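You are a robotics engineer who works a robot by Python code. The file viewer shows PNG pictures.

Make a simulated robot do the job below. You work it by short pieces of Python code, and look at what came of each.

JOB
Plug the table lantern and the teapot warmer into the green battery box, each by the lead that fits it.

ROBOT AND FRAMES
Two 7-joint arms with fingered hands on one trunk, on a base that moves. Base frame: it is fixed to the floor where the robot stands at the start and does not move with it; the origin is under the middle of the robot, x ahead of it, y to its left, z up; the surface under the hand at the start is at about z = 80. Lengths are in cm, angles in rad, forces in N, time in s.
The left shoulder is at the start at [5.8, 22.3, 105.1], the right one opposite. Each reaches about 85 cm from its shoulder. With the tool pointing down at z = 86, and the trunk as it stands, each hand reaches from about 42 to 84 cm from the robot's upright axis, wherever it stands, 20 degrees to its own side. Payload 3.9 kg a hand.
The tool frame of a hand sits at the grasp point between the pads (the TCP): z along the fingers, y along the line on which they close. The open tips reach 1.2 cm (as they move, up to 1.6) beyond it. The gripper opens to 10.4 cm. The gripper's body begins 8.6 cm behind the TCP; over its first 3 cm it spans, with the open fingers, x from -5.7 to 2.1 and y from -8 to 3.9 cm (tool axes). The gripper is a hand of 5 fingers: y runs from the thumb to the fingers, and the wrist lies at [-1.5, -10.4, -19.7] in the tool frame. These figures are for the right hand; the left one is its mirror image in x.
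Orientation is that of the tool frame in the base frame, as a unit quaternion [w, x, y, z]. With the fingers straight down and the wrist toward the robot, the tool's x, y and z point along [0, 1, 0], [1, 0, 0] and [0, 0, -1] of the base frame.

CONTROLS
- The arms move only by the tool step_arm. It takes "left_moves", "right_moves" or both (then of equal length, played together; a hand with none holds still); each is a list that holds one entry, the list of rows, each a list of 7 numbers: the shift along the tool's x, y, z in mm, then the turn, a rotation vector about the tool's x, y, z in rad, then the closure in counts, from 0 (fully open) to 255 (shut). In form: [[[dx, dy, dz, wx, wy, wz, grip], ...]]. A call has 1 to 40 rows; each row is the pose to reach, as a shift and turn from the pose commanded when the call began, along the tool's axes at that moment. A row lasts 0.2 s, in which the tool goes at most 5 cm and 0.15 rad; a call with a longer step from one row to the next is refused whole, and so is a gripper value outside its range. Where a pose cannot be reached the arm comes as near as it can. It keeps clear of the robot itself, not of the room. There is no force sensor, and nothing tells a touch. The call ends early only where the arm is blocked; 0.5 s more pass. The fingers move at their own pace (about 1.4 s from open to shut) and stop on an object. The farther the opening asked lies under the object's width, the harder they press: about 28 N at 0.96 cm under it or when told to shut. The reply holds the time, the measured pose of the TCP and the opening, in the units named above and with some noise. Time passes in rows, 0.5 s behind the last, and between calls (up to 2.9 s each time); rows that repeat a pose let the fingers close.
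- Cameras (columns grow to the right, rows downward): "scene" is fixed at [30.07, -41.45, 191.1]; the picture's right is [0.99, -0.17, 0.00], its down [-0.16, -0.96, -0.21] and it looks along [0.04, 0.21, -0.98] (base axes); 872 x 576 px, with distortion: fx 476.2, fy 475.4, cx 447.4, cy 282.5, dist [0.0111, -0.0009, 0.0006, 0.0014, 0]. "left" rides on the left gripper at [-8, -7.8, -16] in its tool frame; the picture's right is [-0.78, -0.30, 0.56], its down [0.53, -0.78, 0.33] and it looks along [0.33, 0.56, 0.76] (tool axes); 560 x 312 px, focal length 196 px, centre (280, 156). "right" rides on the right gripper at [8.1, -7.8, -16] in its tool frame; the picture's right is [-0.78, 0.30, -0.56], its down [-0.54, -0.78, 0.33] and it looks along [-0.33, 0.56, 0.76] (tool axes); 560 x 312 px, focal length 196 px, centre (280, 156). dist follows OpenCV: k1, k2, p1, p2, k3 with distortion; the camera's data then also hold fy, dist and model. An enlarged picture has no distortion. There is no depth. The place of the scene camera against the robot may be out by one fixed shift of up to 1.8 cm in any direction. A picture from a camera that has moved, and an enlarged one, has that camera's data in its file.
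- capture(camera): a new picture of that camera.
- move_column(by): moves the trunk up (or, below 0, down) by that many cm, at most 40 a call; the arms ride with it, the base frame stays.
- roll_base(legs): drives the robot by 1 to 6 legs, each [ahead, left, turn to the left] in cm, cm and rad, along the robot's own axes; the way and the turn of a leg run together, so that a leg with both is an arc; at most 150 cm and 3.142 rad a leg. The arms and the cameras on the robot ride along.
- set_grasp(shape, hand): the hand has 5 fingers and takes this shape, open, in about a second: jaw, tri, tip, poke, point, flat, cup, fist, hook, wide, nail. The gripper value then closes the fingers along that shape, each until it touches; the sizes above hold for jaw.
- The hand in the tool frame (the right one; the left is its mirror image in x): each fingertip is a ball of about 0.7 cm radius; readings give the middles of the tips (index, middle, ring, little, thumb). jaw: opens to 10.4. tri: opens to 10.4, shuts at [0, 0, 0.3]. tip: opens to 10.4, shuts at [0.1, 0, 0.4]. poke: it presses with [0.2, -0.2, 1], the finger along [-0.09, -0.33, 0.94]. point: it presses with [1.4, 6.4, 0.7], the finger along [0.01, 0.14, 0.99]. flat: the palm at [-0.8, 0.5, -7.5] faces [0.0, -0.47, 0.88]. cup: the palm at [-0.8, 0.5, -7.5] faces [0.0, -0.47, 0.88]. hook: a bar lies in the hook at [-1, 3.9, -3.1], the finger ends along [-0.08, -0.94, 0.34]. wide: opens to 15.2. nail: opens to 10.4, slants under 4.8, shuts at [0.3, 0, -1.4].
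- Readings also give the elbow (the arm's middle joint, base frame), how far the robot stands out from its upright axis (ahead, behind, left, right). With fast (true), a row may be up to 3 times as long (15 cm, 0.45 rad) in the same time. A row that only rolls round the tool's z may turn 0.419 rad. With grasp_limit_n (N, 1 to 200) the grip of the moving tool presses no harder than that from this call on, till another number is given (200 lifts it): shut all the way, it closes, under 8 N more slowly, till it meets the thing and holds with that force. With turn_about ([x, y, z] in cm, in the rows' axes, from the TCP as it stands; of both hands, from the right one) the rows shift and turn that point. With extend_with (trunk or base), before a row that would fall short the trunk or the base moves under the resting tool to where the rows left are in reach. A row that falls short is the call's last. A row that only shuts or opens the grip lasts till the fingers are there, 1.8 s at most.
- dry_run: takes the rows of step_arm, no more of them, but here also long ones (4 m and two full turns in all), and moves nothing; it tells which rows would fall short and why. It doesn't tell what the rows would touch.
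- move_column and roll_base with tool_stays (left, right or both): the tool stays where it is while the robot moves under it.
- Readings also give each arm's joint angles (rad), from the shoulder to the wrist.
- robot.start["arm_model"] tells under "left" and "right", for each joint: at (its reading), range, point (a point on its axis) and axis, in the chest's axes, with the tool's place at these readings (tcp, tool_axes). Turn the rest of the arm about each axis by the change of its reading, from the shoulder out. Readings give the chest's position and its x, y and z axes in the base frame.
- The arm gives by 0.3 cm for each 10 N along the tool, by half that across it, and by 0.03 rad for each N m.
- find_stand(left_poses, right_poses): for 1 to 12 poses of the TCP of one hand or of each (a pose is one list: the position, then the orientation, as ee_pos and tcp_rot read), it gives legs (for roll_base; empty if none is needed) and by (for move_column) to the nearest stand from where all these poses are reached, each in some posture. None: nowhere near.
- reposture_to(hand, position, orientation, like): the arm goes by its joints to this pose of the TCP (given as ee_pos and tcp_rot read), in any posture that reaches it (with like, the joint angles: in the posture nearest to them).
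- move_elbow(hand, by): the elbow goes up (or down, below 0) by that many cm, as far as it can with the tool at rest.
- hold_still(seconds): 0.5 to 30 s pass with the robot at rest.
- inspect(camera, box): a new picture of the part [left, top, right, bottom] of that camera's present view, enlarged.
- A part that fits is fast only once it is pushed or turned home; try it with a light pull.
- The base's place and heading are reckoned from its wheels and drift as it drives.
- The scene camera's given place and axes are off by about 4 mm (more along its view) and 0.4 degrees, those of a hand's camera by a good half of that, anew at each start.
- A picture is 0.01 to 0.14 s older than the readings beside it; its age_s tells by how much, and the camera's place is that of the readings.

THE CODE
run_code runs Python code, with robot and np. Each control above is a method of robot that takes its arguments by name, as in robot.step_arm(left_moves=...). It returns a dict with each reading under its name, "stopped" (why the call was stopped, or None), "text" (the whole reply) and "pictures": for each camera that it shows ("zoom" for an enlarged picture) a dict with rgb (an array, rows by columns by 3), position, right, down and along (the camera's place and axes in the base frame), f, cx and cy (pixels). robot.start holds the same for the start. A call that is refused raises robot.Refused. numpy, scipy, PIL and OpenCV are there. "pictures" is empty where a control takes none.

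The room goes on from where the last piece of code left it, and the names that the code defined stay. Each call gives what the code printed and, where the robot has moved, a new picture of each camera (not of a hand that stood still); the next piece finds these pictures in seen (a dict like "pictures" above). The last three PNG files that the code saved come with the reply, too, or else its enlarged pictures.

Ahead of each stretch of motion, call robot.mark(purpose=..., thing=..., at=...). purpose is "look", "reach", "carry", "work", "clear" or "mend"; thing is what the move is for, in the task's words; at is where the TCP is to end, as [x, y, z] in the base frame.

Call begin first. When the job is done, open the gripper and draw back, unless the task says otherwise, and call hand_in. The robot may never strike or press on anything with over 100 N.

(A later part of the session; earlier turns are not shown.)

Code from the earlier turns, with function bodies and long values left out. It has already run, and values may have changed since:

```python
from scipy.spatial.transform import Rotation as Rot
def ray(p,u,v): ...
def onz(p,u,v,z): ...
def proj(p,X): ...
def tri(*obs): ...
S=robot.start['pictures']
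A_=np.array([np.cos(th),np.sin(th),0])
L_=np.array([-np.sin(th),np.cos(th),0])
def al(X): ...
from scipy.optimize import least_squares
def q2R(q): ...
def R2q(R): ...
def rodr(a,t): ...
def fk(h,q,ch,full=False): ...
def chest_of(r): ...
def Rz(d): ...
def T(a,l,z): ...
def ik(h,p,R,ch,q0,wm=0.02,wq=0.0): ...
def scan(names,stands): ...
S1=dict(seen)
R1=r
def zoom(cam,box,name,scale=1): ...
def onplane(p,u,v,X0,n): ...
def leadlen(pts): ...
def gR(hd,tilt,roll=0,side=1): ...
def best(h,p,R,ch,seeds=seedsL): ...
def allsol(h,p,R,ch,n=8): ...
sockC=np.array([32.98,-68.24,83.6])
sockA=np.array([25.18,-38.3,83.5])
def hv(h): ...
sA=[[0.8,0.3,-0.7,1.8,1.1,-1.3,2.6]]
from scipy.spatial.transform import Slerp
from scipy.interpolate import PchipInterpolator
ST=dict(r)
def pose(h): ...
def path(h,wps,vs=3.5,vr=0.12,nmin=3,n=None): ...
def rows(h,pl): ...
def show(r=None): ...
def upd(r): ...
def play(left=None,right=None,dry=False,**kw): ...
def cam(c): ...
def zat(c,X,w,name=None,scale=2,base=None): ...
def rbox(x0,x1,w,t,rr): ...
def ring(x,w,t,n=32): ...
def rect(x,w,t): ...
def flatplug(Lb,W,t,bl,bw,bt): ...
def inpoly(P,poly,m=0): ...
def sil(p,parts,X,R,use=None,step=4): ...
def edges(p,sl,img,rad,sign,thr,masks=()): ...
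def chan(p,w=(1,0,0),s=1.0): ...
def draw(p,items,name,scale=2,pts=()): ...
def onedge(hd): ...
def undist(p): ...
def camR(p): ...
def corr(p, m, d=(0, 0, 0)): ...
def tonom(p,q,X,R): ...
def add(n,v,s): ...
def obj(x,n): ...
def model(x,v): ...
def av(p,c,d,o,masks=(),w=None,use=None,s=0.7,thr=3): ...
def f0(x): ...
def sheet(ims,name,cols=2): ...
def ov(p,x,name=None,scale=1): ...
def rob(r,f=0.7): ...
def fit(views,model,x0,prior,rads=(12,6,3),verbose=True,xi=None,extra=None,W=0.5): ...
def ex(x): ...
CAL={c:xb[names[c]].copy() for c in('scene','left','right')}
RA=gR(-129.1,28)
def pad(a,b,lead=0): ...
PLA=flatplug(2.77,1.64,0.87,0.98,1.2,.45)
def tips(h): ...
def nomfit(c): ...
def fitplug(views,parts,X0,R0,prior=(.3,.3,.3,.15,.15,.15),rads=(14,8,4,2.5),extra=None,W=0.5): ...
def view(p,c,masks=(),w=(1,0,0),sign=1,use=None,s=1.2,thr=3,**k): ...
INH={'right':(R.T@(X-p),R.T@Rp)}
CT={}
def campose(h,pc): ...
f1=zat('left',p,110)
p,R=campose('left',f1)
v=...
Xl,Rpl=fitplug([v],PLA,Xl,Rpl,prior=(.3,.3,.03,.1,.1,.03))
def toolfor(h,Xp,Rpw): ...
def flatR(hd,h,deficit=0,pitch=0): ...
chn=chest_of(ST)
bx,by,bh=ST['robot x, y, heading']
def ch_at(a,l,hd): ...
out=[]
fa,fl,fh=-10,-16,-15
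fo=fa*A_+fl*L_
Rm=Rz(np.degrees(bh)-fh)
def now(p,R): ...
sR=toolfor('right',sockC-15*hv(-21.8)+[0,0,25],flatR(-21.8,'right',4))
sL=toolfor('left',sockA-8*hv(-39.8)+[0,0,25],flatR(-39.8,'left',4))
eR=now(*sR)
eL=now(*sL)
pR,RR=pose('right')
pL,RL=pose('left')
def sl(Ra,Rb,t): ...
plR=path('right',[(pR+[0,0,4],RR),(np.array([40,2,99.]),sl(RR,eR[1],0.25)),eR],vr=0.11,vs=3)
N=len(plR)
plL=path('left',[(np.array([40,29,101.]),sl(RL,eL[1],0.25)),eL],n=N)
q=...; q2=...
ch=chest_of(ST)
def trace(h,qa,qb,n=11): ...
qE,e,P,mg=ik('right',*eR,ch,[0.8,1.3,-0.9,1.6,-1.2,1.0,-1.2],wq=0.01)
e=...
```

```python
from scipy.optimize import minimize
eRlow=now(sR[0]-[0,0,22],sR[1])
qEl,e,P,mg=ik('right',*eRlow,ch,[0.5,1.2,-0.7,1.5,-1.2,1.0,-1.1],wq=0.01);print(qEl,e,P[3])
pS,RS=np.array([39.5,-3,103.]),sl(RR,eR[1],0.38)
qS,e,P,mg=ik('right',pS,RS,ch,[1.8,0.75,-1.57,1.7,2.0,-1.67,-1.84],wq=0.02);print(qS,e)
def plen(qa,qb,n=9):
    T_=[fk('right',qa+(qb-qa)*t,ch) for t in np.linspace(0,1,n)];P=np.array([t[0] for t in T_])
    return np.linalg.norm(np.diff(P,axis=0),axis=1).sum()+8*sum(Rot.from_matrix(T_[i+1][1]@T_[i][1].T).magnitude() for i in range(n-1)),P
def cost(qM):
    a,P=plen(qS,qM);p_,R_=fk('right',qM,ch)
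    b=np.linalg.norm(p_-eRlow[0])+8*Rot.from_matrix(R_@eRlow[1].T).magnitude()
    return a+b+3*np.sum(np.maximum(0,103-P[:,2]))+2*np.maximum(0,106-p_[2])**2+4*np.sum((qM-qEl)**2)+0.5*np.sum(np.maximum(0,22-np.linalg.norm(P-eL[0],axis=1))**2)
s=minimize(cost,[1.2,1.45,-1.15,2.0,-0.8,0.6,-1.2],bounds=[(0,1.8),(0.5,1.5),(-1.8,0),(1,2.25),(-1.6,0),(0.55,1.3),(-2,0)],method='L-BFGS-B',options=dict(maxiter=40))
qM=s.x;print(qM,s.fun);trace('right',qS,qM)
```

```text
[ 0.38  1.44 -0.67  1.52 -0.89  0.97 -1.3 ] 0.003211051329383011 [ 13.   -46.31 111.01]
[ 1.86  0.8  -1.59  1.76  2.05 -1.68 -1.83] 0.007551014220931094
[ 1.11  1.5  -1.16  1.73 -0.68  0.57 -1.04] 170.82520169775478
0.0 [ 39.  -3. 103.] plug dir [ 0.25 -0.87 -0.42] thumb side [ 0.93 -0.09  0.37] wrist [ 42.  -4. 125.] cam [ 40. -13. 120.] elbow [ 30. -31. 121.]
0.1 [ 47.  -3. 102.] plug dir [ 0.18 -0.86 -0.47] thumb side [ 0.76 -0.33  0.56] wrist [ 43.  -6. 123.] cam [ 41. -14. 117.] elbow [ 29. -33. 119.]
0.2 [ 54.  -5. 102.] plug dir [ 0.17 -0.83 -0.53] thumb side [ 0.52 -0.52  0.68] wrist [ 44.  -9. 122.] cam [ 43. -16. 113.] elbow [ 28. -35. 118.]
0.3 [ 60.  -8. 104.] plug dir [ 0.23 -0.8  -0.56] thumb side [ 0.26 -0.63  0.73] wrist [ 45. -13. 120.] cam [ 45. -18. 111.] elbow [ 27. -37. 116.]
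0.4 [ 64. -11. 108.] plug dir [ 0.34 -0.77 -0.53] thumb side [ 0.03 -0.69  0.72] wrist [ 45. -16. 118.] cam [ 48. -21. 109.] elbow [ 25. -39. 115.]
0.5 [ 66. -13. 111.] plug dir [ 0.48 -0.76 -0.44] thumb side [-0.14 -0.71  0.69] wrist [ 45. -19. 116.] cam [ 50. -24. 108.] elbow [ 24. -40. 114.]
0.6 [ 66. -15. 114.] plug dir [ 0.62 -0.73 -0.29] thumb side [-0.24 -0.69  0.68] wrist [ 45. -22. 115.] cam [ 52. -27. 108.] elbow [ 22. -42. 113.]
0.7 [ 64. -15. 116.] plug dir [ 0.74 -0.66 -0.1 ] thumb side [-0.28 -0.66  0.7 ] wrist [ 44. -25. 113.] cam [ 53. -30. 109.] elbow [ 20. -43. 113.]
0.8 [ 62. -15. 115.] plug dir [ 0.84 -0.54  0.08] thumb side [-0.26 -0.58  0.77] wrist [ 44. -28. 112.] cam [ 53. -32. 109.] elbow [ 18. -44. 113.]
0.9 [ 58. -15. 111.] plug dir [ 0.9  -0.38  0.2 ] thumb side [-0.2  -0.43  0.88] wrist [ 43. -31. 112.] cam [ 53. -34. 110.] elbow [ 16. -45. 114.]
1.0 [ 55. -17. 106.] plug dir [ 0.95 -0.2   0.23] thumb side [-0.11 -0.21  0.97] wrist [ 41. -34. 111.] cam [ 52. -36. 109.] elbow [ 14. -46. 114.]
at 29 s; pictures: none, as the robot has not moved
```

```python
pS=np.array([39.5,-5,109.])
plR=path('right',[(pR+[0,0,4],RR),(np.array([39.5,3,99.]),sl(RR,RS,0.5)),(pS,RS)],vr=0.10,vs=2.2)
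N=len(plR)
eLc=(np.array([33,15,113.]),sl(RL,eL[1],0.62))
plL=path('left',[(np.array([40,29,101.]),sl(RL,eLc[1],0.3)),eLc],n=N)
print(N);play(left=plL,right=plR,dry=True)
robot.mark(purpose='carry',thing='white lead',at=list(pS))
r=play(left=plL,right=plR)
```

```text
17
every row is in reach
left fingertips at the last pose, as now bent (base frame): [[33.6, 14.6, 112.2], [33.3, 20.7, 114.3], [32.1, 21.9, 113.8], [31.2, 22.6, 113.4], [32.5, 14.5, 113.5]]
right fingertips at the last pose, as now bent (base frame): [[39.0, -5.0, 108.4], [37.8, -4.4, 114.2], [38.0, -2.9, 115.2], [38.0, -1.8, 115.8], [40.4, -4.9, 109.1]]
left rows 17 err [-0.09 -0.06 -0.17] [ 0.17 -0.04 -0.18]
right rows 17 err [0.23 0.13 0.05] [0.25 0.08 0.13]
["left joints allow a turn about the tool's z of: [4.189, -1.92]", "right joints allow a turn about the tool's z of: [4.363, -1.571]"]
clock 33.4; stopped None; 
left [32.91, 14.94, 112.83] [0.129, 0.333, 0.735, -0.576] open 0.36 idx [-0.21, 0.92, 0.39] th [-0.1, -0.83, 0.35] 
   q [1.511, 0.712, -1.087, 1.88, 1.873, -1.232, 1.874] elbow [ -9.79  53.03 113.63]
right [39.73, -4.87, 109.05] [0.159, -0.668, 0.72, -0.105] open 0.13 idx [0.2, 0.7, 0.39] th [0.0, -0.99, 0.2] 
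   q [1.868, 0.806, -1.41, 1.702, 2.091, -1.868, -1.805] elbow [ 39.24 -18.93 121.9 ]
at 33 s; pictures: scene, right, left
```

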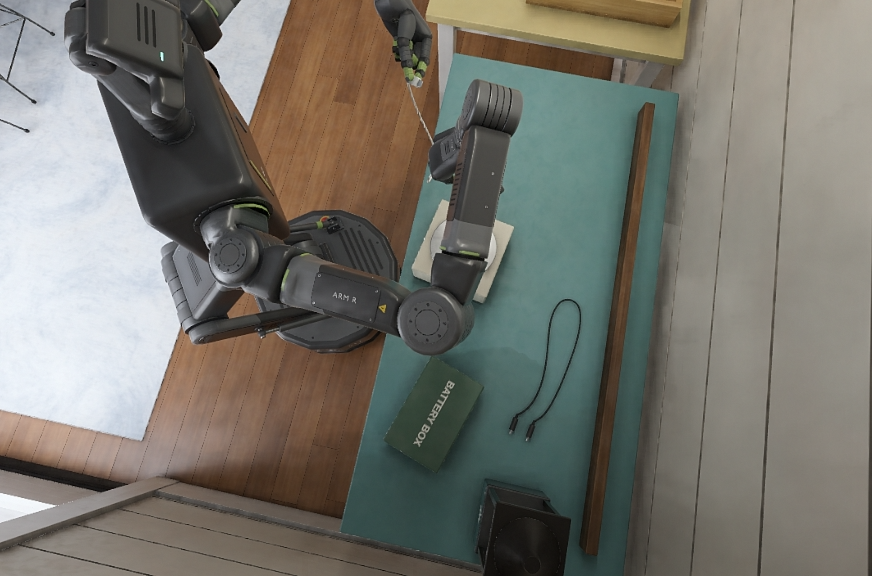

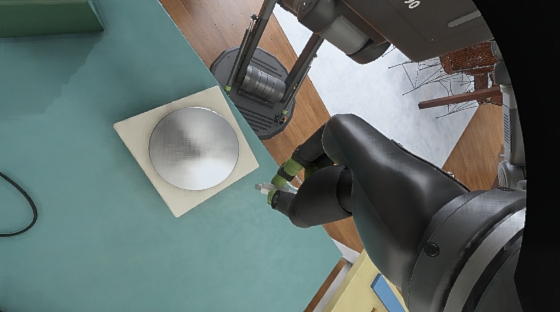

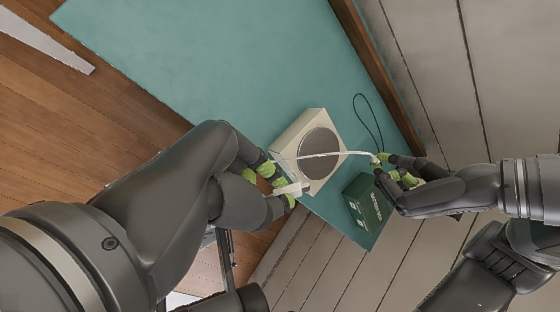

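```python
p,R=pose('right');c4=zat('right',p,110,'o1.png');zoom('left',[240,110,420,210],'o2.png',2)
ch=chest_of(ST);qS=np.array(ST['right_joint angles'])
pM,RM=fk('right',[1.1,1.45,-1.1,1.75,-0.75,0.7,-1.05],ch);pM=np.array([51,-17,112.]);qM,e,P,mg=ik('right',pM,RM,ch,[1.2,1.45,-1.1,1.75,-0.75,0.7,-1.05],wq=0.02);print(qM,e)
trace('right',qS,qM)
```

```text
[ 1.22  1.54 -1.07  1.73 -0.71  0.86 -0.99] 0.003234448854765885
0.0 [ 39.  -5. 109.] plug dir [ 0.25 -0.87 -0.42] thumb side [ 0.93 -0.09  0.36] wrist [ 42.  -6. 131.] cam [ 40. -15. 126.] elbow [ 30. -32. 122.]
0.1 [ 47.  -5. 108.] plug dir [ 0.14 -0.85 -0.51] thumb side [ 0.73 -0.39  0.55] wrist [ 43.  -9. 130.] cam [ 41. -16. 122.] elbow [ 29. -34. 120.]
0.2 [ 55.  -6. 109.] plug dir [ 0.12 -0.79 -0.59] thumb side [ 0.44 -0.62  0.65] wrist [ 44. -12. 128.] cam [ 43. -18. 119.] elbow [ 28. -36. 118.]
0.3 [ 62. -10. 113.] plug dir [ 0.21 -0.74 -0.64] thumb side [ 0.14 -0.74  0.66] wrist [ 45. -15. 126.] cam [ 45. -20. 117.] elbow [ 26. -37. 117.]
0.4 [ 66. -13. 117.] plug dir [ 0.36 -0.71 -0.6 ] thumb side [-0.11 -0.79  0.61] wrist [ 45. -18. 124.] cam [ 48. -22. 115.] elbow [ 25. -39. 116.]
0.5 [ 67. -16. 122.] plug dir [ 0.54 -0.7  -0.47] thumb side [-0.27 -0.79  0.54] wrist [ 45. -21. 123.] cam [ 51. -25. 115.] elbow [ 23. -41. 115.]
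0.6 [ 65. -17. 126.] plug dir [ 0.7  -0.67 -0.25] thumb side [-0.34 -0.78  0.52] wrist [ 44. -24. 122.] cam [ 53. -28. 116.] elbow [ 21. -42. 115.]
0.7 [ 62. -16. 127.] plug dir [ 0.81 -0.58 -0.01] thumb side [-0.33 -0.75  0.57] wrist [ 44. -27. 120.] cam [ 53. -31. 117.] elbow [ 19. -44. 114.]
0.8 [ 58. -15. 125.] plug dir [ 0.89 -0.42  0.19] thumb side [-0.29 -0.65  0.7 ] wrist [ 43. -30. 119.] cam [ 53. -32. 118.] elbow [ 17. -45. 114.]
0.9 [ 55. -15. 120.] plug dir [ 0.93 -0.21  0.29] thumb side [-0.21 -0.47  0.86] wrist [ 42. -33. 119.] cam [ 52. -34. 118.] elbow [ 15. -46. 115.]
1.0 [ 51. -17. 112.] plug dir [ 0.97 -0.02  0.25] thumb side [-0.09 -0.17  0.98] wrist [ 41. -36. 118.] cam [ 51. -36. 117.] elbow [ 13. -47. 115.]
at 37 s; pictures: o1.png, o2.png
```

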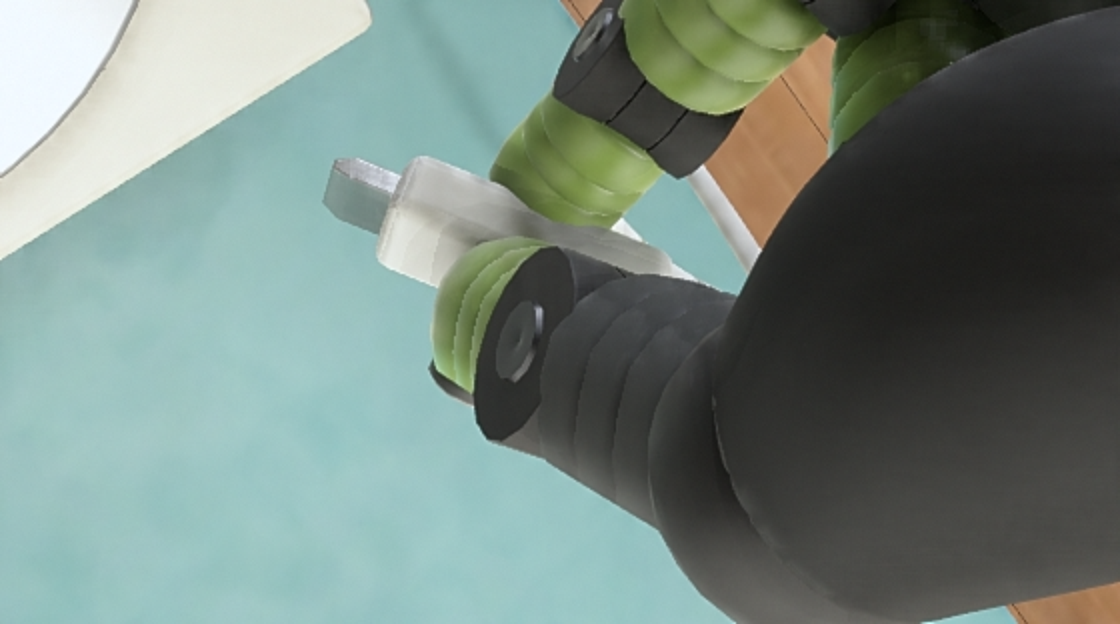

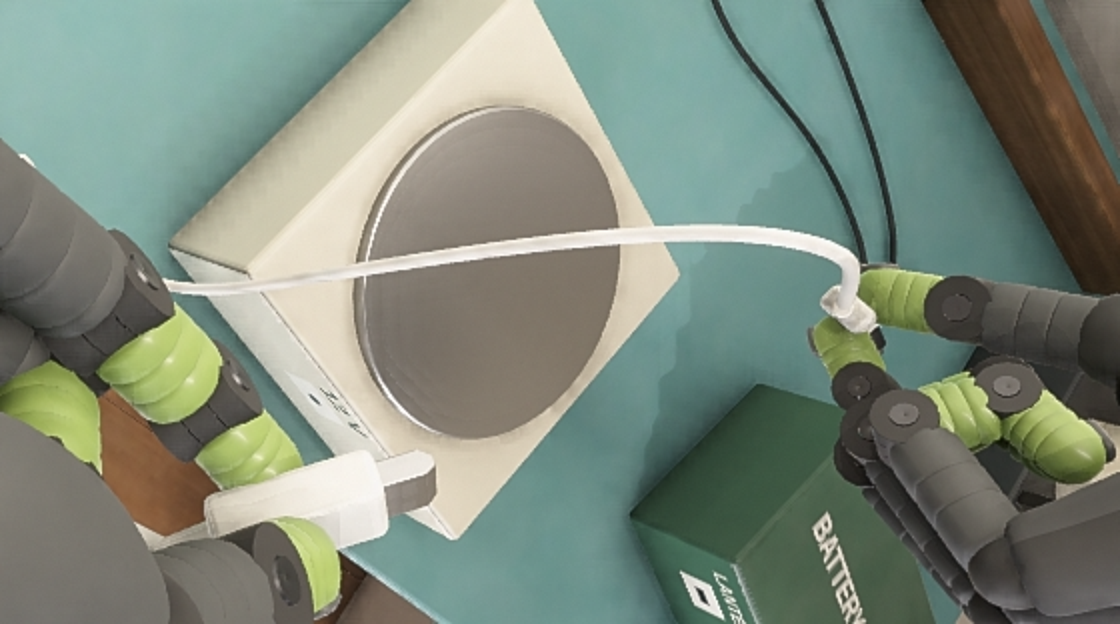

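```python
p,R=pose('right');c5=zat('left',p,40,'o1.png');c6=zat('scene',p,60,'o2.png');c4=zat('right',p,80,'o3.png')
```

```text
at 37 s; pictures: o1.png, o2.png, o3.png
```

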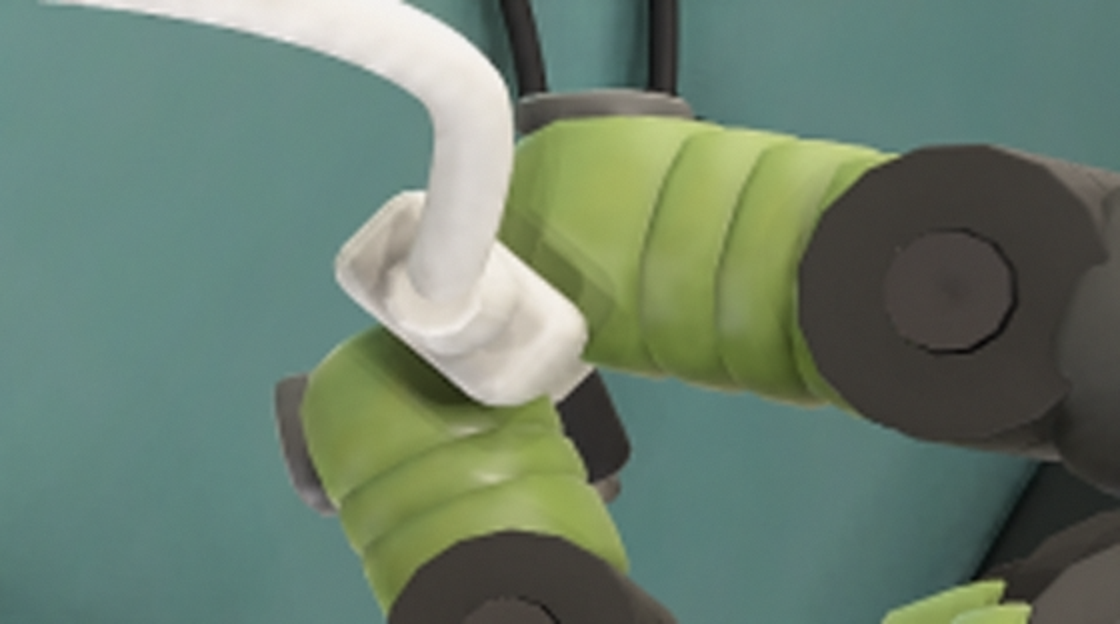

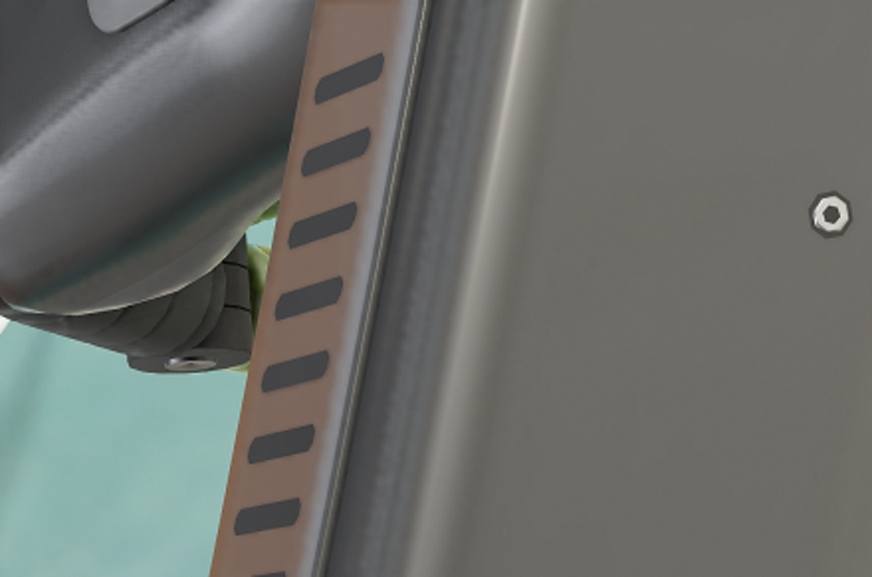

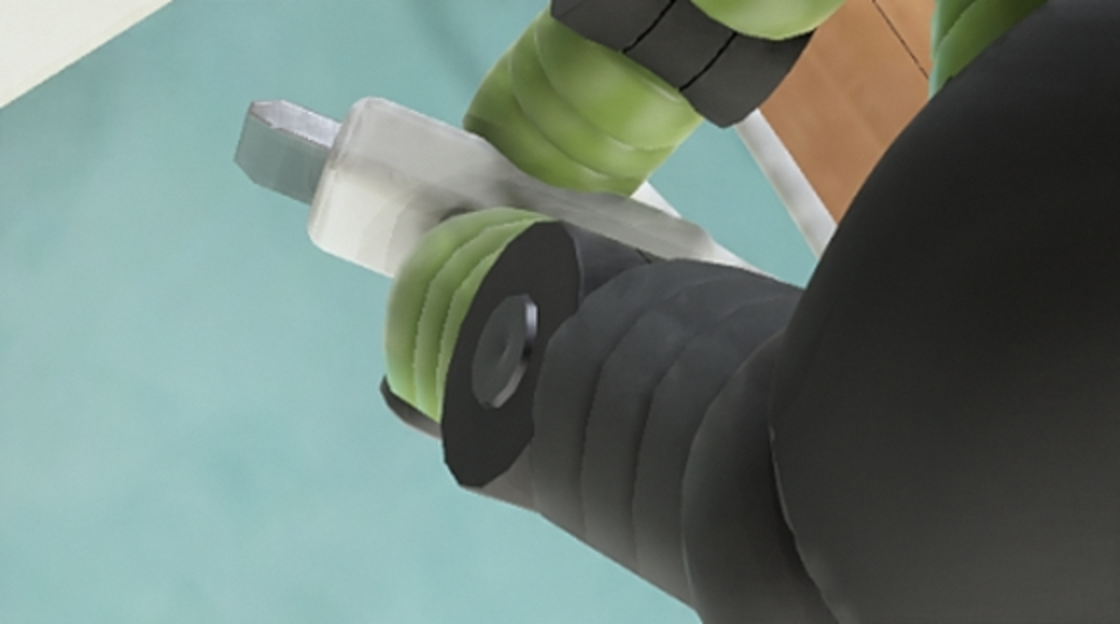

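```python
PLC=flatplug(2.77,1.28,0.72,0.66,.84,.26);PLA=flatplug(2.77,1.64,0.87,0.92,1.2,.45)
p,R=campose('right',c4);X0=p+R@INH['right'][0];R0=R@INH['right'][1]
def clickfit(obs,X0,R0,prior=(.3,.3,.3,.3,.3,.3),shift=None):
    # obs: (picture, point in plug frame, (u,v), sigma); shift: pictures with a free 3D offset
    def f(x):
        X=X0+x[:3];Rr=R0@Rot.from_rotvec(x[3:6]).as_matrix()
        return np.r_[np.concatenate([(proj(q,X+Rr@np.array(P)+(x[6:9] if q is shift else 0))-uv)/s for q,P,uv,s in obs]),x[:6]/np.array(prior),x[6:9]/0.25]
    s=least_squares(f,np.zeros(9));x=s.x;print('res',s.fun[:-9]);return X0+x[:3],R0@Rot.from_rotvec(x[3:6]).as_matrix(),x[6:9]
q4=corr(c4,CAL['right']);q5=corr(c5,CAL['left'])
obs=[(q4,(-.05,.59,.31),(181,52),1.5),(q4,(-.05,-.59,-.31),(157,118),1.5),(q4,(0,.42,.13),(171,61),1.5),(q4,(0,.42,-.13),(166,74),1.5),(q4,(0,-.42,-.13),(155,102),1.5),(q4,(-2.72,.59,.31),(352,117),2),
     (q5,(-2.72,-.59,.31),(171,133),2),(q5,(-2.72,-.59,-.31),(203,98),2),(q5,(-2.72,.59,.31),(246,200),3),(q5,(-2.72,.59,-.31),(282,163),4),(q5,(-3.77,0,0),(217,145),3)]
X,Rp,sh=clickfit(obs,X0,R0,shift=q5)
print(sh,R.T@(X-p),R.T@Rp)
for k in(0,4): print('tip in plug frame',Rp.T@(p+R@ST['right_fingertips'][k]-X))
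draw(q4,[(PLC,X,Rp)],'o1.png');draw(q5,[(PLC,X+sh,Rp)],'o2.png')
INH['right']=(R.T@(X-p),R.T@Rp)
```

```text
res [ 0.25 -3.12 -2.05  0.73  0.6   0.43 -0.37  1.51  1.26  0.44  0.34  0.02 -2.34  0.92  0.58 -1.19  1.08  0.38  1.54 -0.32  0.19  0.21]
[-0.03 -0.32  0.09] [1.29 0.14 1.51] [[ 0.92  0.4  -0.05]
 [ 0.02  0.08  1.  ]
 [ 0.4  -0.91  0.07]]
tip in plug frame [-1.44  0.64  0.54]
tip in plug frame [-1.73  0.59 -1.14]
at 37 s; pictures: o1.png, o2.png
```

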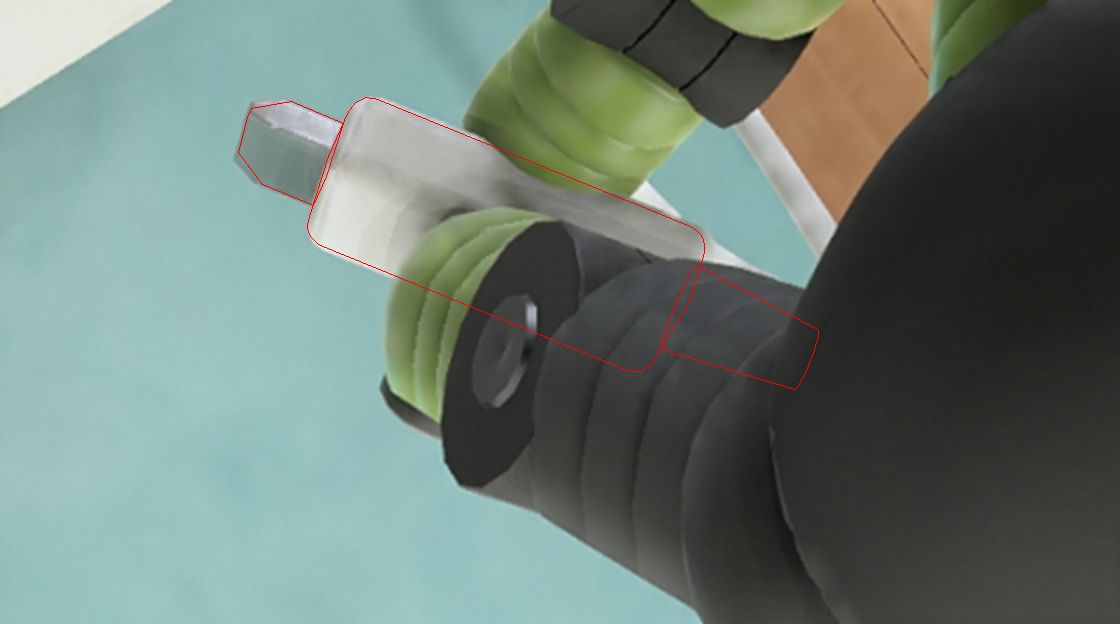

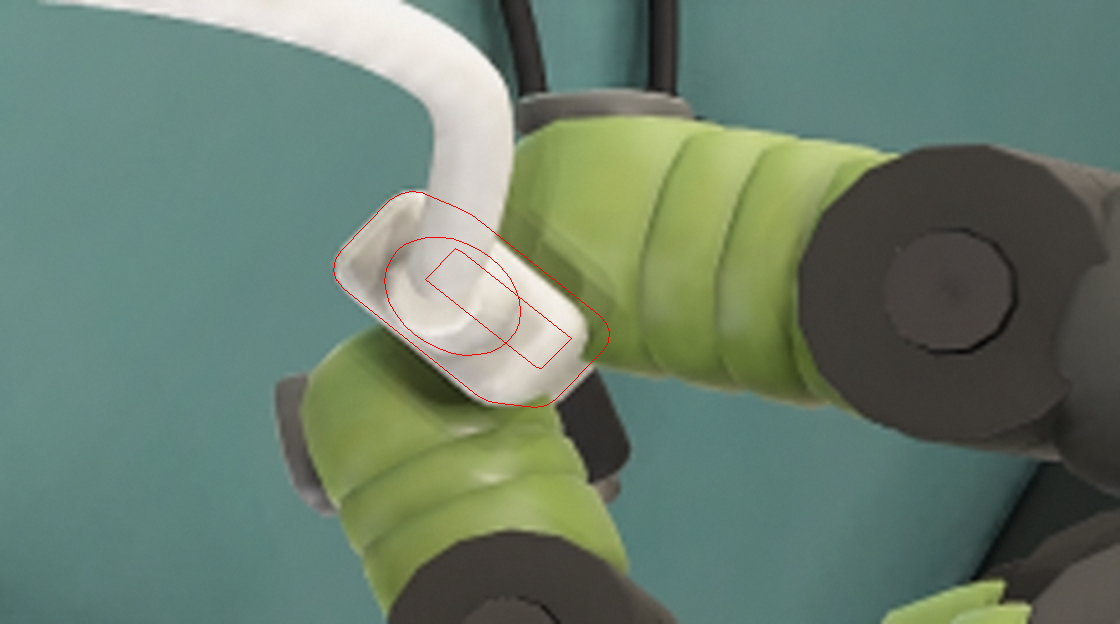

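```python
robot.mark(purpose='carry',thing='white lead, thin plug',at=list(pM))
r=upd(robot.reposture_to(hand='right',position=[float(v) for v in pM],orientation=[float(v) for v in R2q(RM)],like=[float(v) for v in qM]));show(r);print(r['stands out'])
p,R=pose('right');c4=zat('right',p,110,'o1.png')
```

```text
Traceback (most recent call last):
  File "code46", line 3, in <module>
    r=upd(robot.reposture_to(hand='right',position=[float(v) for v in pM],orientation=[float(v) for v in R2q(RM)],like=[float(v) for v in qM]));show(r);print(r['stands out'])
          ~~~~~~~~~~~~~~~~~~^^^^^^^^^^^^^^^^^^^^^^^^^^^^^^^^^^^^^^^^^^^^^^^^^^^^^^^^^^^^^^^^^^^^^^^^^^^^^^^^^^^^^^^^^^^^^^^^^^^^^^^^^^^^^^^^^^
Refused: it found no way there; nothing moved
at 37 s; pictures: scene
```

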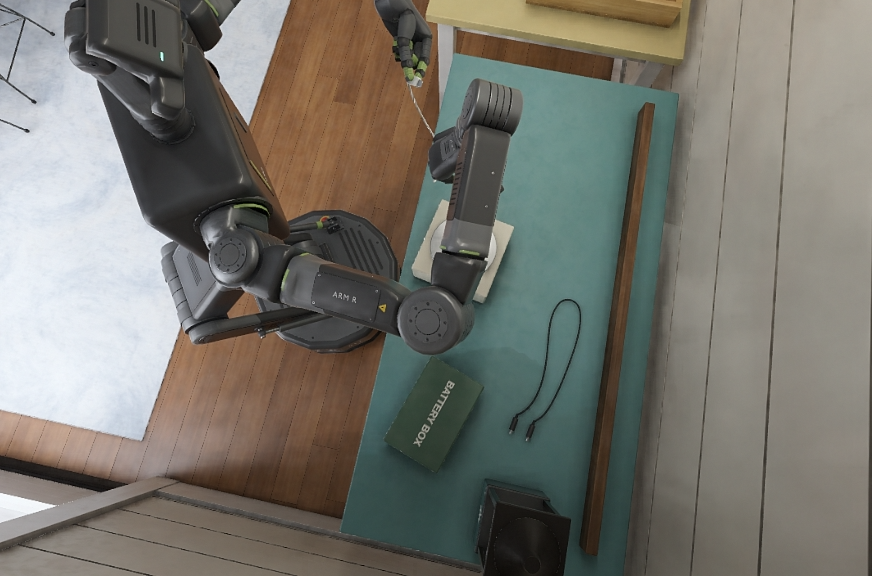

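```python
def dev(P):
    a,b=P[0],P[-1];t=np.clip((P-a)@(b-a)/((b-a)@(b-a)),0,1);return np.linalg.norm(P-(a+t[:,None]*(b-a)),axis=1).max()
print(dev(plen(qS,qM,21)[1]))
def cost(qM):
    a,P=plen(qS,qM,11);p_,R_=fk('right',qM,ch)
    b=np.linalg.norm(p_-eRlow[0])+8*Rot.from_matrix(R_@eRlow[1].T).magnitude()
    return a+b+3*np.sum(np.maximum(0,106-P[:,2]))+2*np.maximum(0,110-p_[2])**2+4*np.sum((qM-qEl)**2)+0.5*np.sum(np.maximum(0,22-np.linalg.norm(P-pose('left')[0],axis=1))**2)+3*max(0,dev(P)-13)**2
s=minimize(cost,[1.2,1.45,-1.15,2.0,-0.7,0.5,-1.2],bounds=[(0,1.8),(0.5,1.5),(-1.8,0),(1,2.25),(-1.6,0),(0.4,1.3),(-2,0)],method='L-BFGS-B',options=dict(maxiter=40))
qM=s.x;print(qM,dev(plen(qS,qM,21)[1]));trace('right',qS,qM)
```

```text
19.87676448858504
[ 1.07  1.41 -1.14  1.77 -0.15  0.4  -1.23] 10.63932988566036
0.0 [ 39.  -5. 109.] plug dir [ 0.08 -0.89 -0.46] thumb side [ 0.93 -0.09  0.36] wrist [ 42.  -6. 131.] cam [ 40. -15. 126.] elbow [ 30. -32. 122.]
0.1 [ 45.  -4. 107.] plug dir [-0.01 -0.83 -0.56] thumb side [ 0.8  -0.33  0.51] wrist [ 43.  -8. 129.] cam [ 41. -16. 122.] elbow [ 29. -33. 120.]
0.2 [ 52.  -5. 106.] plug dir [-0.02 -0.75 -0.66] thumb side [ 0.6  -0.53  0.6 ] wrist [ 44. -10. 126.] cam [ 42. -17. 118.] elbow [ 28. -35. 118.]
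0.3 [ 57.  -7. 106.] plug dir [ 0.04 -0.68 -0.73] thumb side [ 0.38 -0.66  0.66] wrist [ 45. -13. 124.] cam [ 44. -18. 115.] elbow [ 27. -36. 116.]
0.4 [ 62. -10. 107.] plug dir [ 0.16 -0.63 -0.76] thumb side [ 0.16 -0.73  0.67] wrist [ 45. -15. 121.] cam [ 46. -20. 112.] elbow [ 26. -38. 115.]
0.5 [ 65. -12. 110.] plug dir [ 0.32 -0.6  -0.73] thumb side [-0.01 -0.76  0.65] wrist [ 45. -18. 119.] cam [ 48. -22. 109.] elbow [ 24. -39. 114.]
0.6 [ 66. -14. 112.] plug dir [ 0.49 -0.59 -0.65] thumb side [-0.13 -0.77  0.63] wrist [ 45. -20. 116.] cam [ 50. -25. 108.] elbow [ 23. -41. 113.]
0.7 [ 65. -15. 114.] plug dir [ 0.65 -0.56 -0.51] thumb side [-0.19 -0.76  0.62] wrist [ 44. -23. 114.] cam [ 51. -27. 107.] elbow [ 21. -42. 112.]
0.8 [ 63. -15. 114.] plug dir [ 0.79 -0.49 -0.36] thumb side [-0.19 -0.74  0.65] wrist [ 44. -25. 112.] cam [ 52. -29. 107.] elbow [ 19. -43. 112.]
0.9 [ 60. -14. 113.] plug dir [ 0.9  -0.38 -0.22] thumb side [-0.14 -0.68  0.72] wrist [ 43. -28. 111.] cam [ 52. -30. 107.] elbow [ 18. -44. 112.]
1.0 [ 56. -13. 110.] plug dir [ 0.96 -0.23 -0.13] thumb side [-0.05 -0.58  0.81] wrist [ 42. -30. 110.] cam [ 52. -31. 106.] elbow [ 16. -45. 113.]
at 37 s; pictures: none, as the robot has not moved
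```

```python
qM=np.array([1.1,1.41,-1.14,1.79,-0.3,0.47,-1.2]);P=plen(qS,qM,21)[1];print(dev(P),P[:,2].min());pM,RM=fk('right',qM,ch);print(pM)
robot.mark(purpose='carry',thing='white lead, thin plug',at=list(pM))
r=upd(robot.reposture_to(hand='right',position=[float(v) for v in pM],orientation=[float(v) for v in R2q(RM)],like=[float(v) for v in qM]));show(r);print(r['stands out'])
p,R=pose('right');c4=zat('right',p,110,'o1.png')
```

```text
12.989007512405692 106.31131432294647
[ 53.94 -10.71 110.38]
Traceback (most recent call last):
  File "code48", line 4, in <module>
    r=upd(robot.reposture_to(hand='right',position=[float(v) for v in pM],orientation=[float(v) for v in R2q(RM)],like=[float(v) for v in qM]));show(r);print(r['stands out'])
          ~~~~~~~~~~~~~~~~~~^^^^^^^^^^^^^^^^^^^^^^^^^^^^^^^^^^^^^^^^^^^^^^^^^^^^^^^^^^^^^^^^^^^^^^^^^^^^^^^^^^^^^^^^^^^^^^^^^^^^^^^^^^^^^^^^^^
Refused: it found no way there; nothing moved
at 37 s; pictures: scene
```

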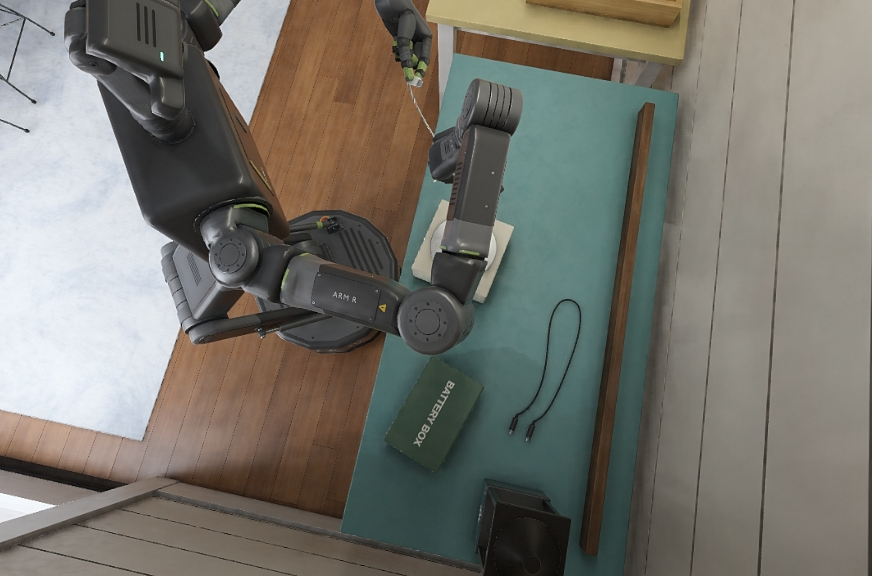

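```python
def jpath(h,qs,g,vs=3.5,vr=0.12):
    qs=np.array(qs);ts=np.linspace(0,len(qs)-1,60*(len(qs)-1));f=PchipInterpolator(np.arange(len(qs)),qs)
    T_=[fk(h,f(t),ch) for t in ts];p0,R0=pose(h);dp=p0-T_[0][0];dR=R0@T_[0][1].T
    d=np.r_[0,np.cumsum([max(np.linalg.norm(T_[i+1][0]-T_[i][0])/vs,Rot.from_matrix(T_[i+1][1]@T_[i][1].T).magnitude()/vr,np.abs(f(ts[i+1])-f(ts[i])).max()/0.25) for i in range(len(ts)-1)])]
    N=int(np.ceil(d[-1]))+2;k=np.arange(N)+0.5;w=np.minimum(1,np.minimum(k,N-k)/2.0);tt=np.interp(np.cumsum(w)/w.sum()*d[-1],d,ts)
    out=[]
    for t in tt:
        p_,R_=fk(h,f(t),ch);out.append((p_+dp,Rot.from_matrix(dR@R_).as_matrix(),g))
    return out
qF,e,P,mg=ik('right',np.array([49,-21,110.]),sl(RM,eR[1],0.7),ch,[1.1,1.45,-1.0,1.7,-0.8,0.9,-1.1],wq=0.02);print(qF,e)
for qm in([1.1,1.41,-1.14,1.79,-0.3,0.47,-1.2],[1.3,1.3,-1.2,1.9,0.3,0.0,-1.4],[1.3,1.3,-1.2,1.9,-0.3,0.0,-1.2],[1.3,1.3,-1.2,1.9,1.0,0.0,-2.2]):
    pl=jpath('right',[qS,qm,qF],255);print(len(pl));play(right=pl,dry=True)
```

```text
[ 1.15  1.56 -0.95  1.64 -0.78  1.15 -0.9 ] 0.008223085710065529
30
every row is in reach
right fingertips at the last pose, as now bent (base frame): [[49.3, -20.6, 109.2], [45.9, -26.0, 110.1], [44.2, -26.1, 110.4], [42.9, -26.0, 110.6], [49.4, -20.9, 110.8]]
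30
every row is in reach
right fingertips at the last pose, as now bent (base frame): [[49.3, -20.6, 109.2], [45.9, -26.0, 110.1], [44.2, -26.1, 110.4], [42.9, -26.0, 110.6], [49.4, -20.9, 110.8]]
31
every row is in reach
right fingertips at the last pose, as now bent (base frame): [[49.3, -20.6, 109.2], [45.9, -26.0, 110.1], [44.2, -26.1, 110.4], [42.9, -26.0, 110.6], [49.4, -20.9, 110.8]]
33
every row is in reach
right fingertips at the last pose, as now bent (base frame): [[49.3, -20.6, 109.2], [45.9, -26.0, 110.1], [44.2, -26.1, 110.4], [42.9, -26.0, 110.6], [49.4, -20.9, 110.8]]
at 37 s; pictures: scene
```

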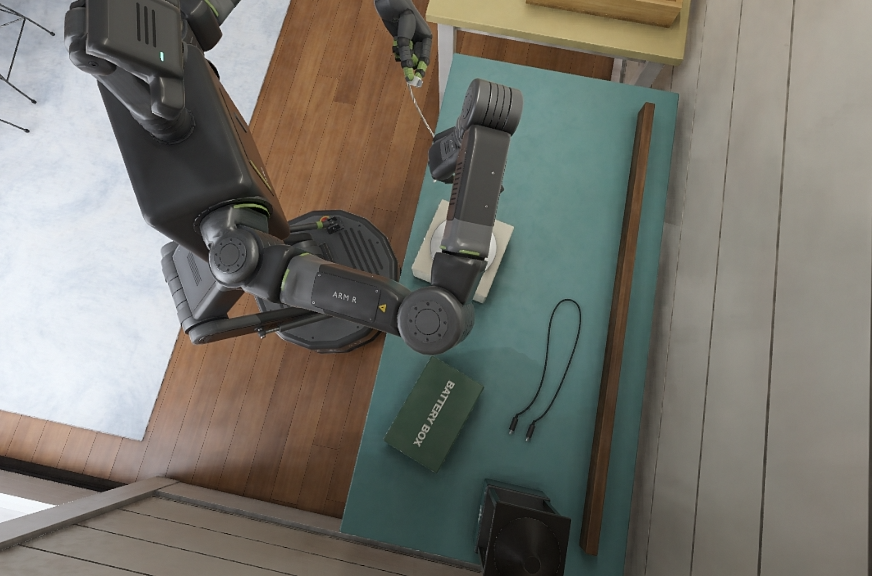

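```python
fin=now(*toolfor('right',sockC,flatR(-21.8,'right',0)))
tail=[(eRlow[0],fin[1],255),(fin[0],fin[1],255)]
best_=None
for qm in([1.3,1.3,-1.3,2.2,0.0,0.0,-1.4],[1.1,1.45,-1.3,2.2,0.0,0.0,-1.4],[1.2,1.5,-1.5,2.3,0.0,0.0,-1.3],[1.2,1.3,-1.3,2.0,0.0,0.0,-1.3]):
    qF,e,P,mg=ik('right',np.array([49,-21,110.]),sl(RM,eR[1],0.6),ch,[1.1,1.45,-1.0,1.7,-0.8,0.9,-1.1],wq=0.02)
    pl=jpath('right',[qS,qm,qF],255);Pp=np.array([a[0] for a in pl]);print(qm,len(pl),'len',np.linalg.norm(np.diff(Pp,axis=0),axis=1).sum().round(),'near left',np.linalg.norm(Pp-pose('left')[0],axis=1).min().round(),np.linalg.norm(Pp-pose('left')[0],axis=1).max().round());print(Pp[::4].round().tolist())
    print(robot.dry_run(right_moves=[rows('right',pl+tail)])['text'].split('\n')[0])
```

```text
[1.3, 1.3, -1.3, 2.2, 0.0, 0.0, -1.4] 31 len 63.0 near left 16.0 40.0
[[40.0, -5.0, 109.0], [47.0, -4.0, 105.0], [53.0, -2.0, 106.0], [55.0, -1.0, 110.0], [51.0, 2.0, 115.0], [43.0, 2.0, 116.0], [42.0, -6.0, 110.0], [48.0, -18.0, 109.0]]
every row is in reach
[1.1, 1.45, -1.3, 2.2, 0.0, 0.0, -1.4] 29 len 56.0 near left 21.0 40.0
[[40.0, -5.0, 108.0], [48.0, -6.0, 101.0], [54.0, -8.0, 99.0], [54.0, -8.0, 101.0], [49.0, -5.0, 105.0], [43.0, -3.0, 109.0], [45.0, -12.0, 108.0], [49.0, -21.0, 110.0]]
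every row is in reach
[1.2, 1.5, -1.5, 2.3, 0.0, 0.0, -1.3] 29 len 58.0 near left 20.0 40.0
[[40.0, -5.0, 108.0], [47.0, -7.0, 101.0], [52.0, -9.0, 99.0], [51.0, -8.0, 101.0], [43.0, -4.0, 103.0], [37.0, -3.0, 103.0], [44.0, -13.0, 105.0], [49.0, -21.0, 110.0]]
every row is in reach
[1.2, 1.3, -1.3, 2.0, 0.0, 0.0, -1.3] 28 len 54.0 near left 21.0 40.0
[[40.0, -5.0, 109.0], [49.0, -5.0, 103.0], [57.0, -6.0, 102.0], [60.0, -6.0, 105.0], [56.0, -4.0, 109.0], [49.0, -4.0, 110.0], [48.0, -14.0, 108.0]]
every row is in reach
at 37 s; pictures: scene
```

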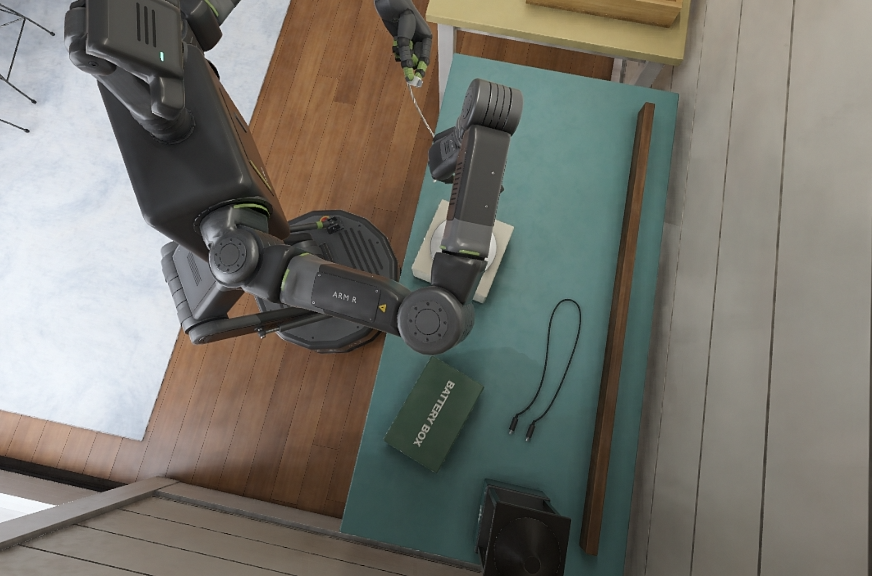

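```python
qF,e,P,mg=ik('right',np.array([49,-21,112.]),sl(RM,eR[1],0.6),ch,[1.1,1.45,-1.0,1.7,-0.8,0.9,-1.1],wq=0.02)
plR=jpath('right',[qS,[1.32,1.35,-1.3,1.88,0.0,0.0,-1.3],qF],255)
eL=now(*toolfor('left',sockA-8*hv(-39.8)+[0,0,28],flatR(-39.8,'left',18)))
plL=path('left',[(np.array([33,8,112.]),eL[1])],n=len(plR))
print(len(plR),np.array([a[0] for a in plR])[::3].round().tolist(),min(np.linalg.norm(a[0]-b[0]) for a,b in zip(plL,plR)))
t=robot.dry_run(right_moves=[rows('right',plR+tail)],left_moves=[rows('left',plL+plL[-1:]*2)])['text'];print(t)
if t.startswith('every'):
    robot.mark(purpose='carry',thing='white lead',at=list(plR[-1][0]))
    r=play(left=plL,right=plR);print(r['stands out'])
    p,R=pose('right');c4=zat('right',p,110,'o1.png')
```

```text
29 [[40.0, -5.0, 109.0], [47.0, -5.0, 106.0], [54.0, -7.0, 105.0], [60.0, -10.0, 106.0], [63.0, -12.0, 110.0], [64.0, -13.0, 114.0], [60.0, -11.0, 116.0], [55.0, -10.0, 115.0], [51.0, -12.0, 111.0], [49.0, -20.0, 111.0]] 21.44945988426819
every row is in reach
left fingertips at the last pose, as now bent (base frame): [[33.4, 8.0, 111.2], [30.3, 12.9, 114.1], [28.6, 13.0, 114.3], [27.3, 12.9, 114.5], [33.3, 7.5, 112.8]]
right fingertips at the last pose, as now bent (base frame): [[61.6, -21.8, 83.1], [58.8, -27.3, 84.3], [57.0, -27.6, 84.5], [55.8, -27.7, 84.6], [61.5, -21.8, 84.7]]
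left rows 29 err [0.18 0.04 0.04] [-0.09  0.09  0.11]
right rows 29 err [-0.25  0.18  0.02] [-0.2   0.03 -0.38]
["left joints allow a turn about the tool's z of: [0.349, -0.873]", "right joints allow a turn about the tool's z of: [6.283, -1.222]"]
clock 43.6; stopped None; 
left [33.18, 8.04, 112.04] [0.139, -0.084, 0.811, -0.562] open 0.36 idx [-0.21, 0.92, 0.39] th [-0.1, -0.83, 0.35] 
   q [2.091, 0.548, -1.691, 1.998, 1.929, -0.929, 3.012] elbow [ -7.37  49.21 128.61]
right [49.06, -20.7, 111.91] [0.728, -0.65, 0.186, -0.114] open 0.1 idx [0.1, 0.58, 0.36] th [0.11, -0.89, 0.31] 
   q [1.677, 1.581, -1.47, 1.672, -0.731, 1.098, -0.878] elbow [ 27.63 -40.05 116.24]
[48.8, 38.1, 43.9, 61.8]
at 44 s; pictures: scene, right, left, o1.png
```

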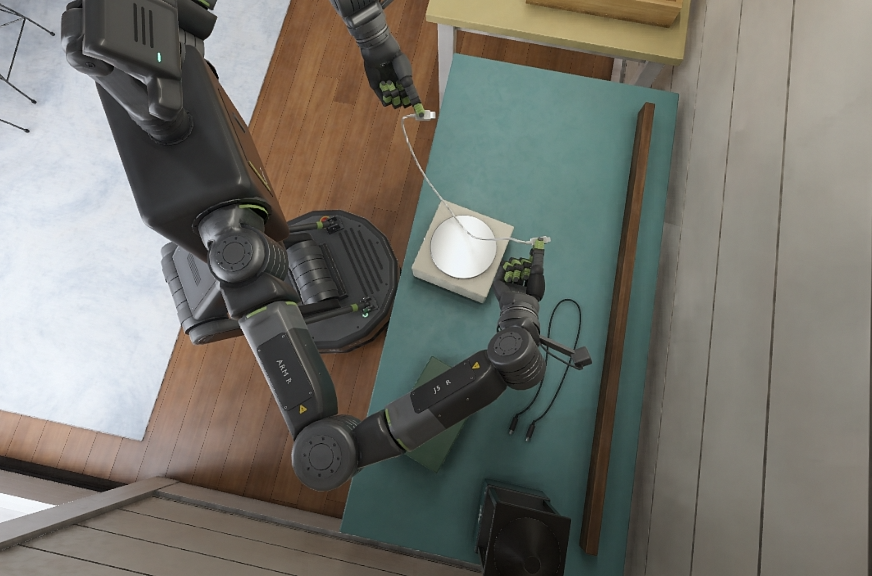

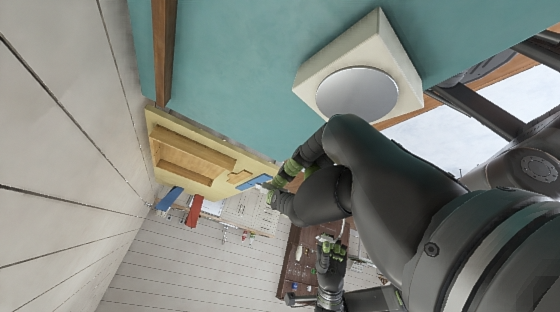

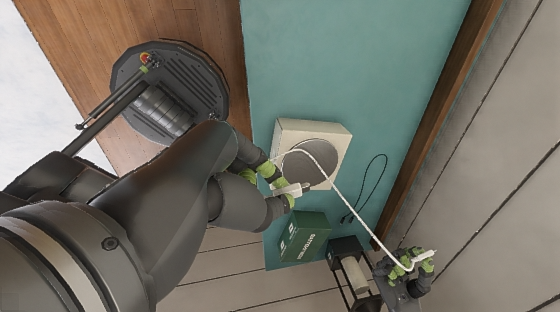

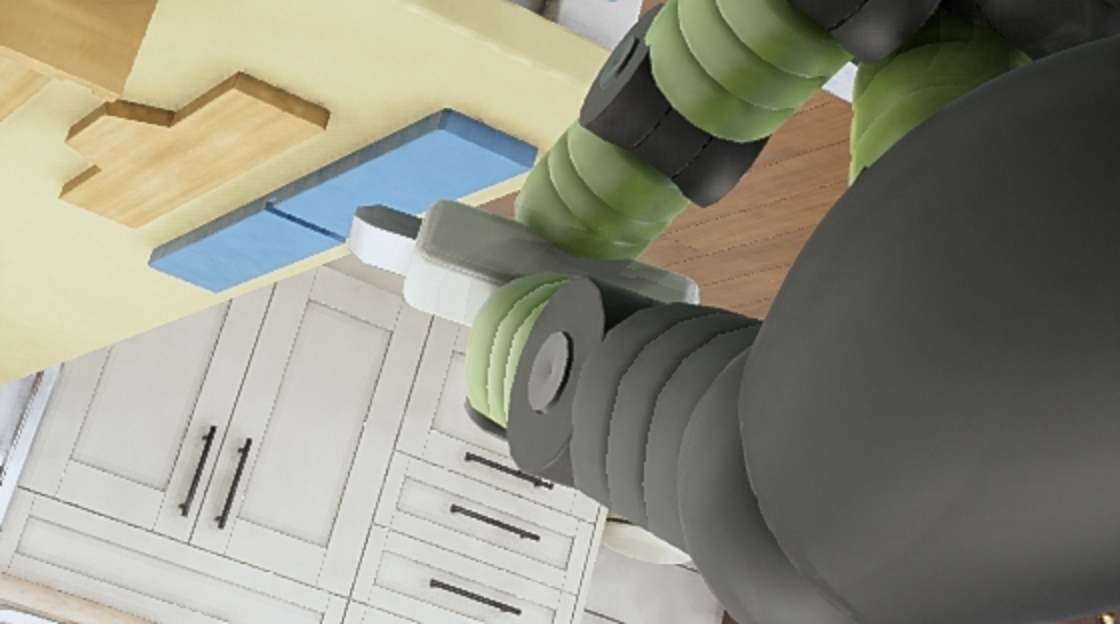

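```python
def leg_to(x,y,hd):
    bx,by,bh=ST['robot x, y, heading'];ps=np.radians(hd)-bh;d=(Rz(-np.degrees(bh))@[x-bx,y-by,0])[:2]
    s,c=(np.sin(ps)/ps,(1-np.cos(ps))/ps) if abs(ps)>1e-4 else(1,0)
    v=np.linalg.solve([[s,-c],[c,s]],d);return [float(v[0]),float(v[1]),float(ps)]
lg=leg_to(fo[0],fo[1],fh);print(lg)
robot.mark(purpose='carry',thing='white lead',at=[20.6,-61.2,112])
r=upd(robot.roll_base(legs=[lg]));show(r);print(r['robot x, y, heading'],r['stands out'])
```

```text
[-8.458584548249103, -16.56026039055317, -0.5157993877991494]
clock 46.5; stopped None; 
left [20.94, -28.55, 112.14] [-0.011, 0.128, 0.805, -0.579] open 0.36 idx [-0.21, 0.92, 0.39] th [-0.1, -0.83, 0.35] 
   q [2.091, 0.55, -1.691, 1.998, 1.929, -0.929, 3.011] elbow [ 14.28  24.5  128.73]
right [20.28, -61.29, 111.89] [0.674, -0.58, 0.347, -0.298] open 0.06 idx [0.1, 0.58, 0.36] th [-0.11, -0.96, 0.26] 
   q [1.677, 1.581, -1.471, 1.672, -0.731, 1.098, -0.878] elbow [  0.07 -70.48 116.04]
[-15.04, -11.26, -0.272] [48.7, 38.1, 44.0, 61.7]
at 47 s; pictures: scene, right, left
```

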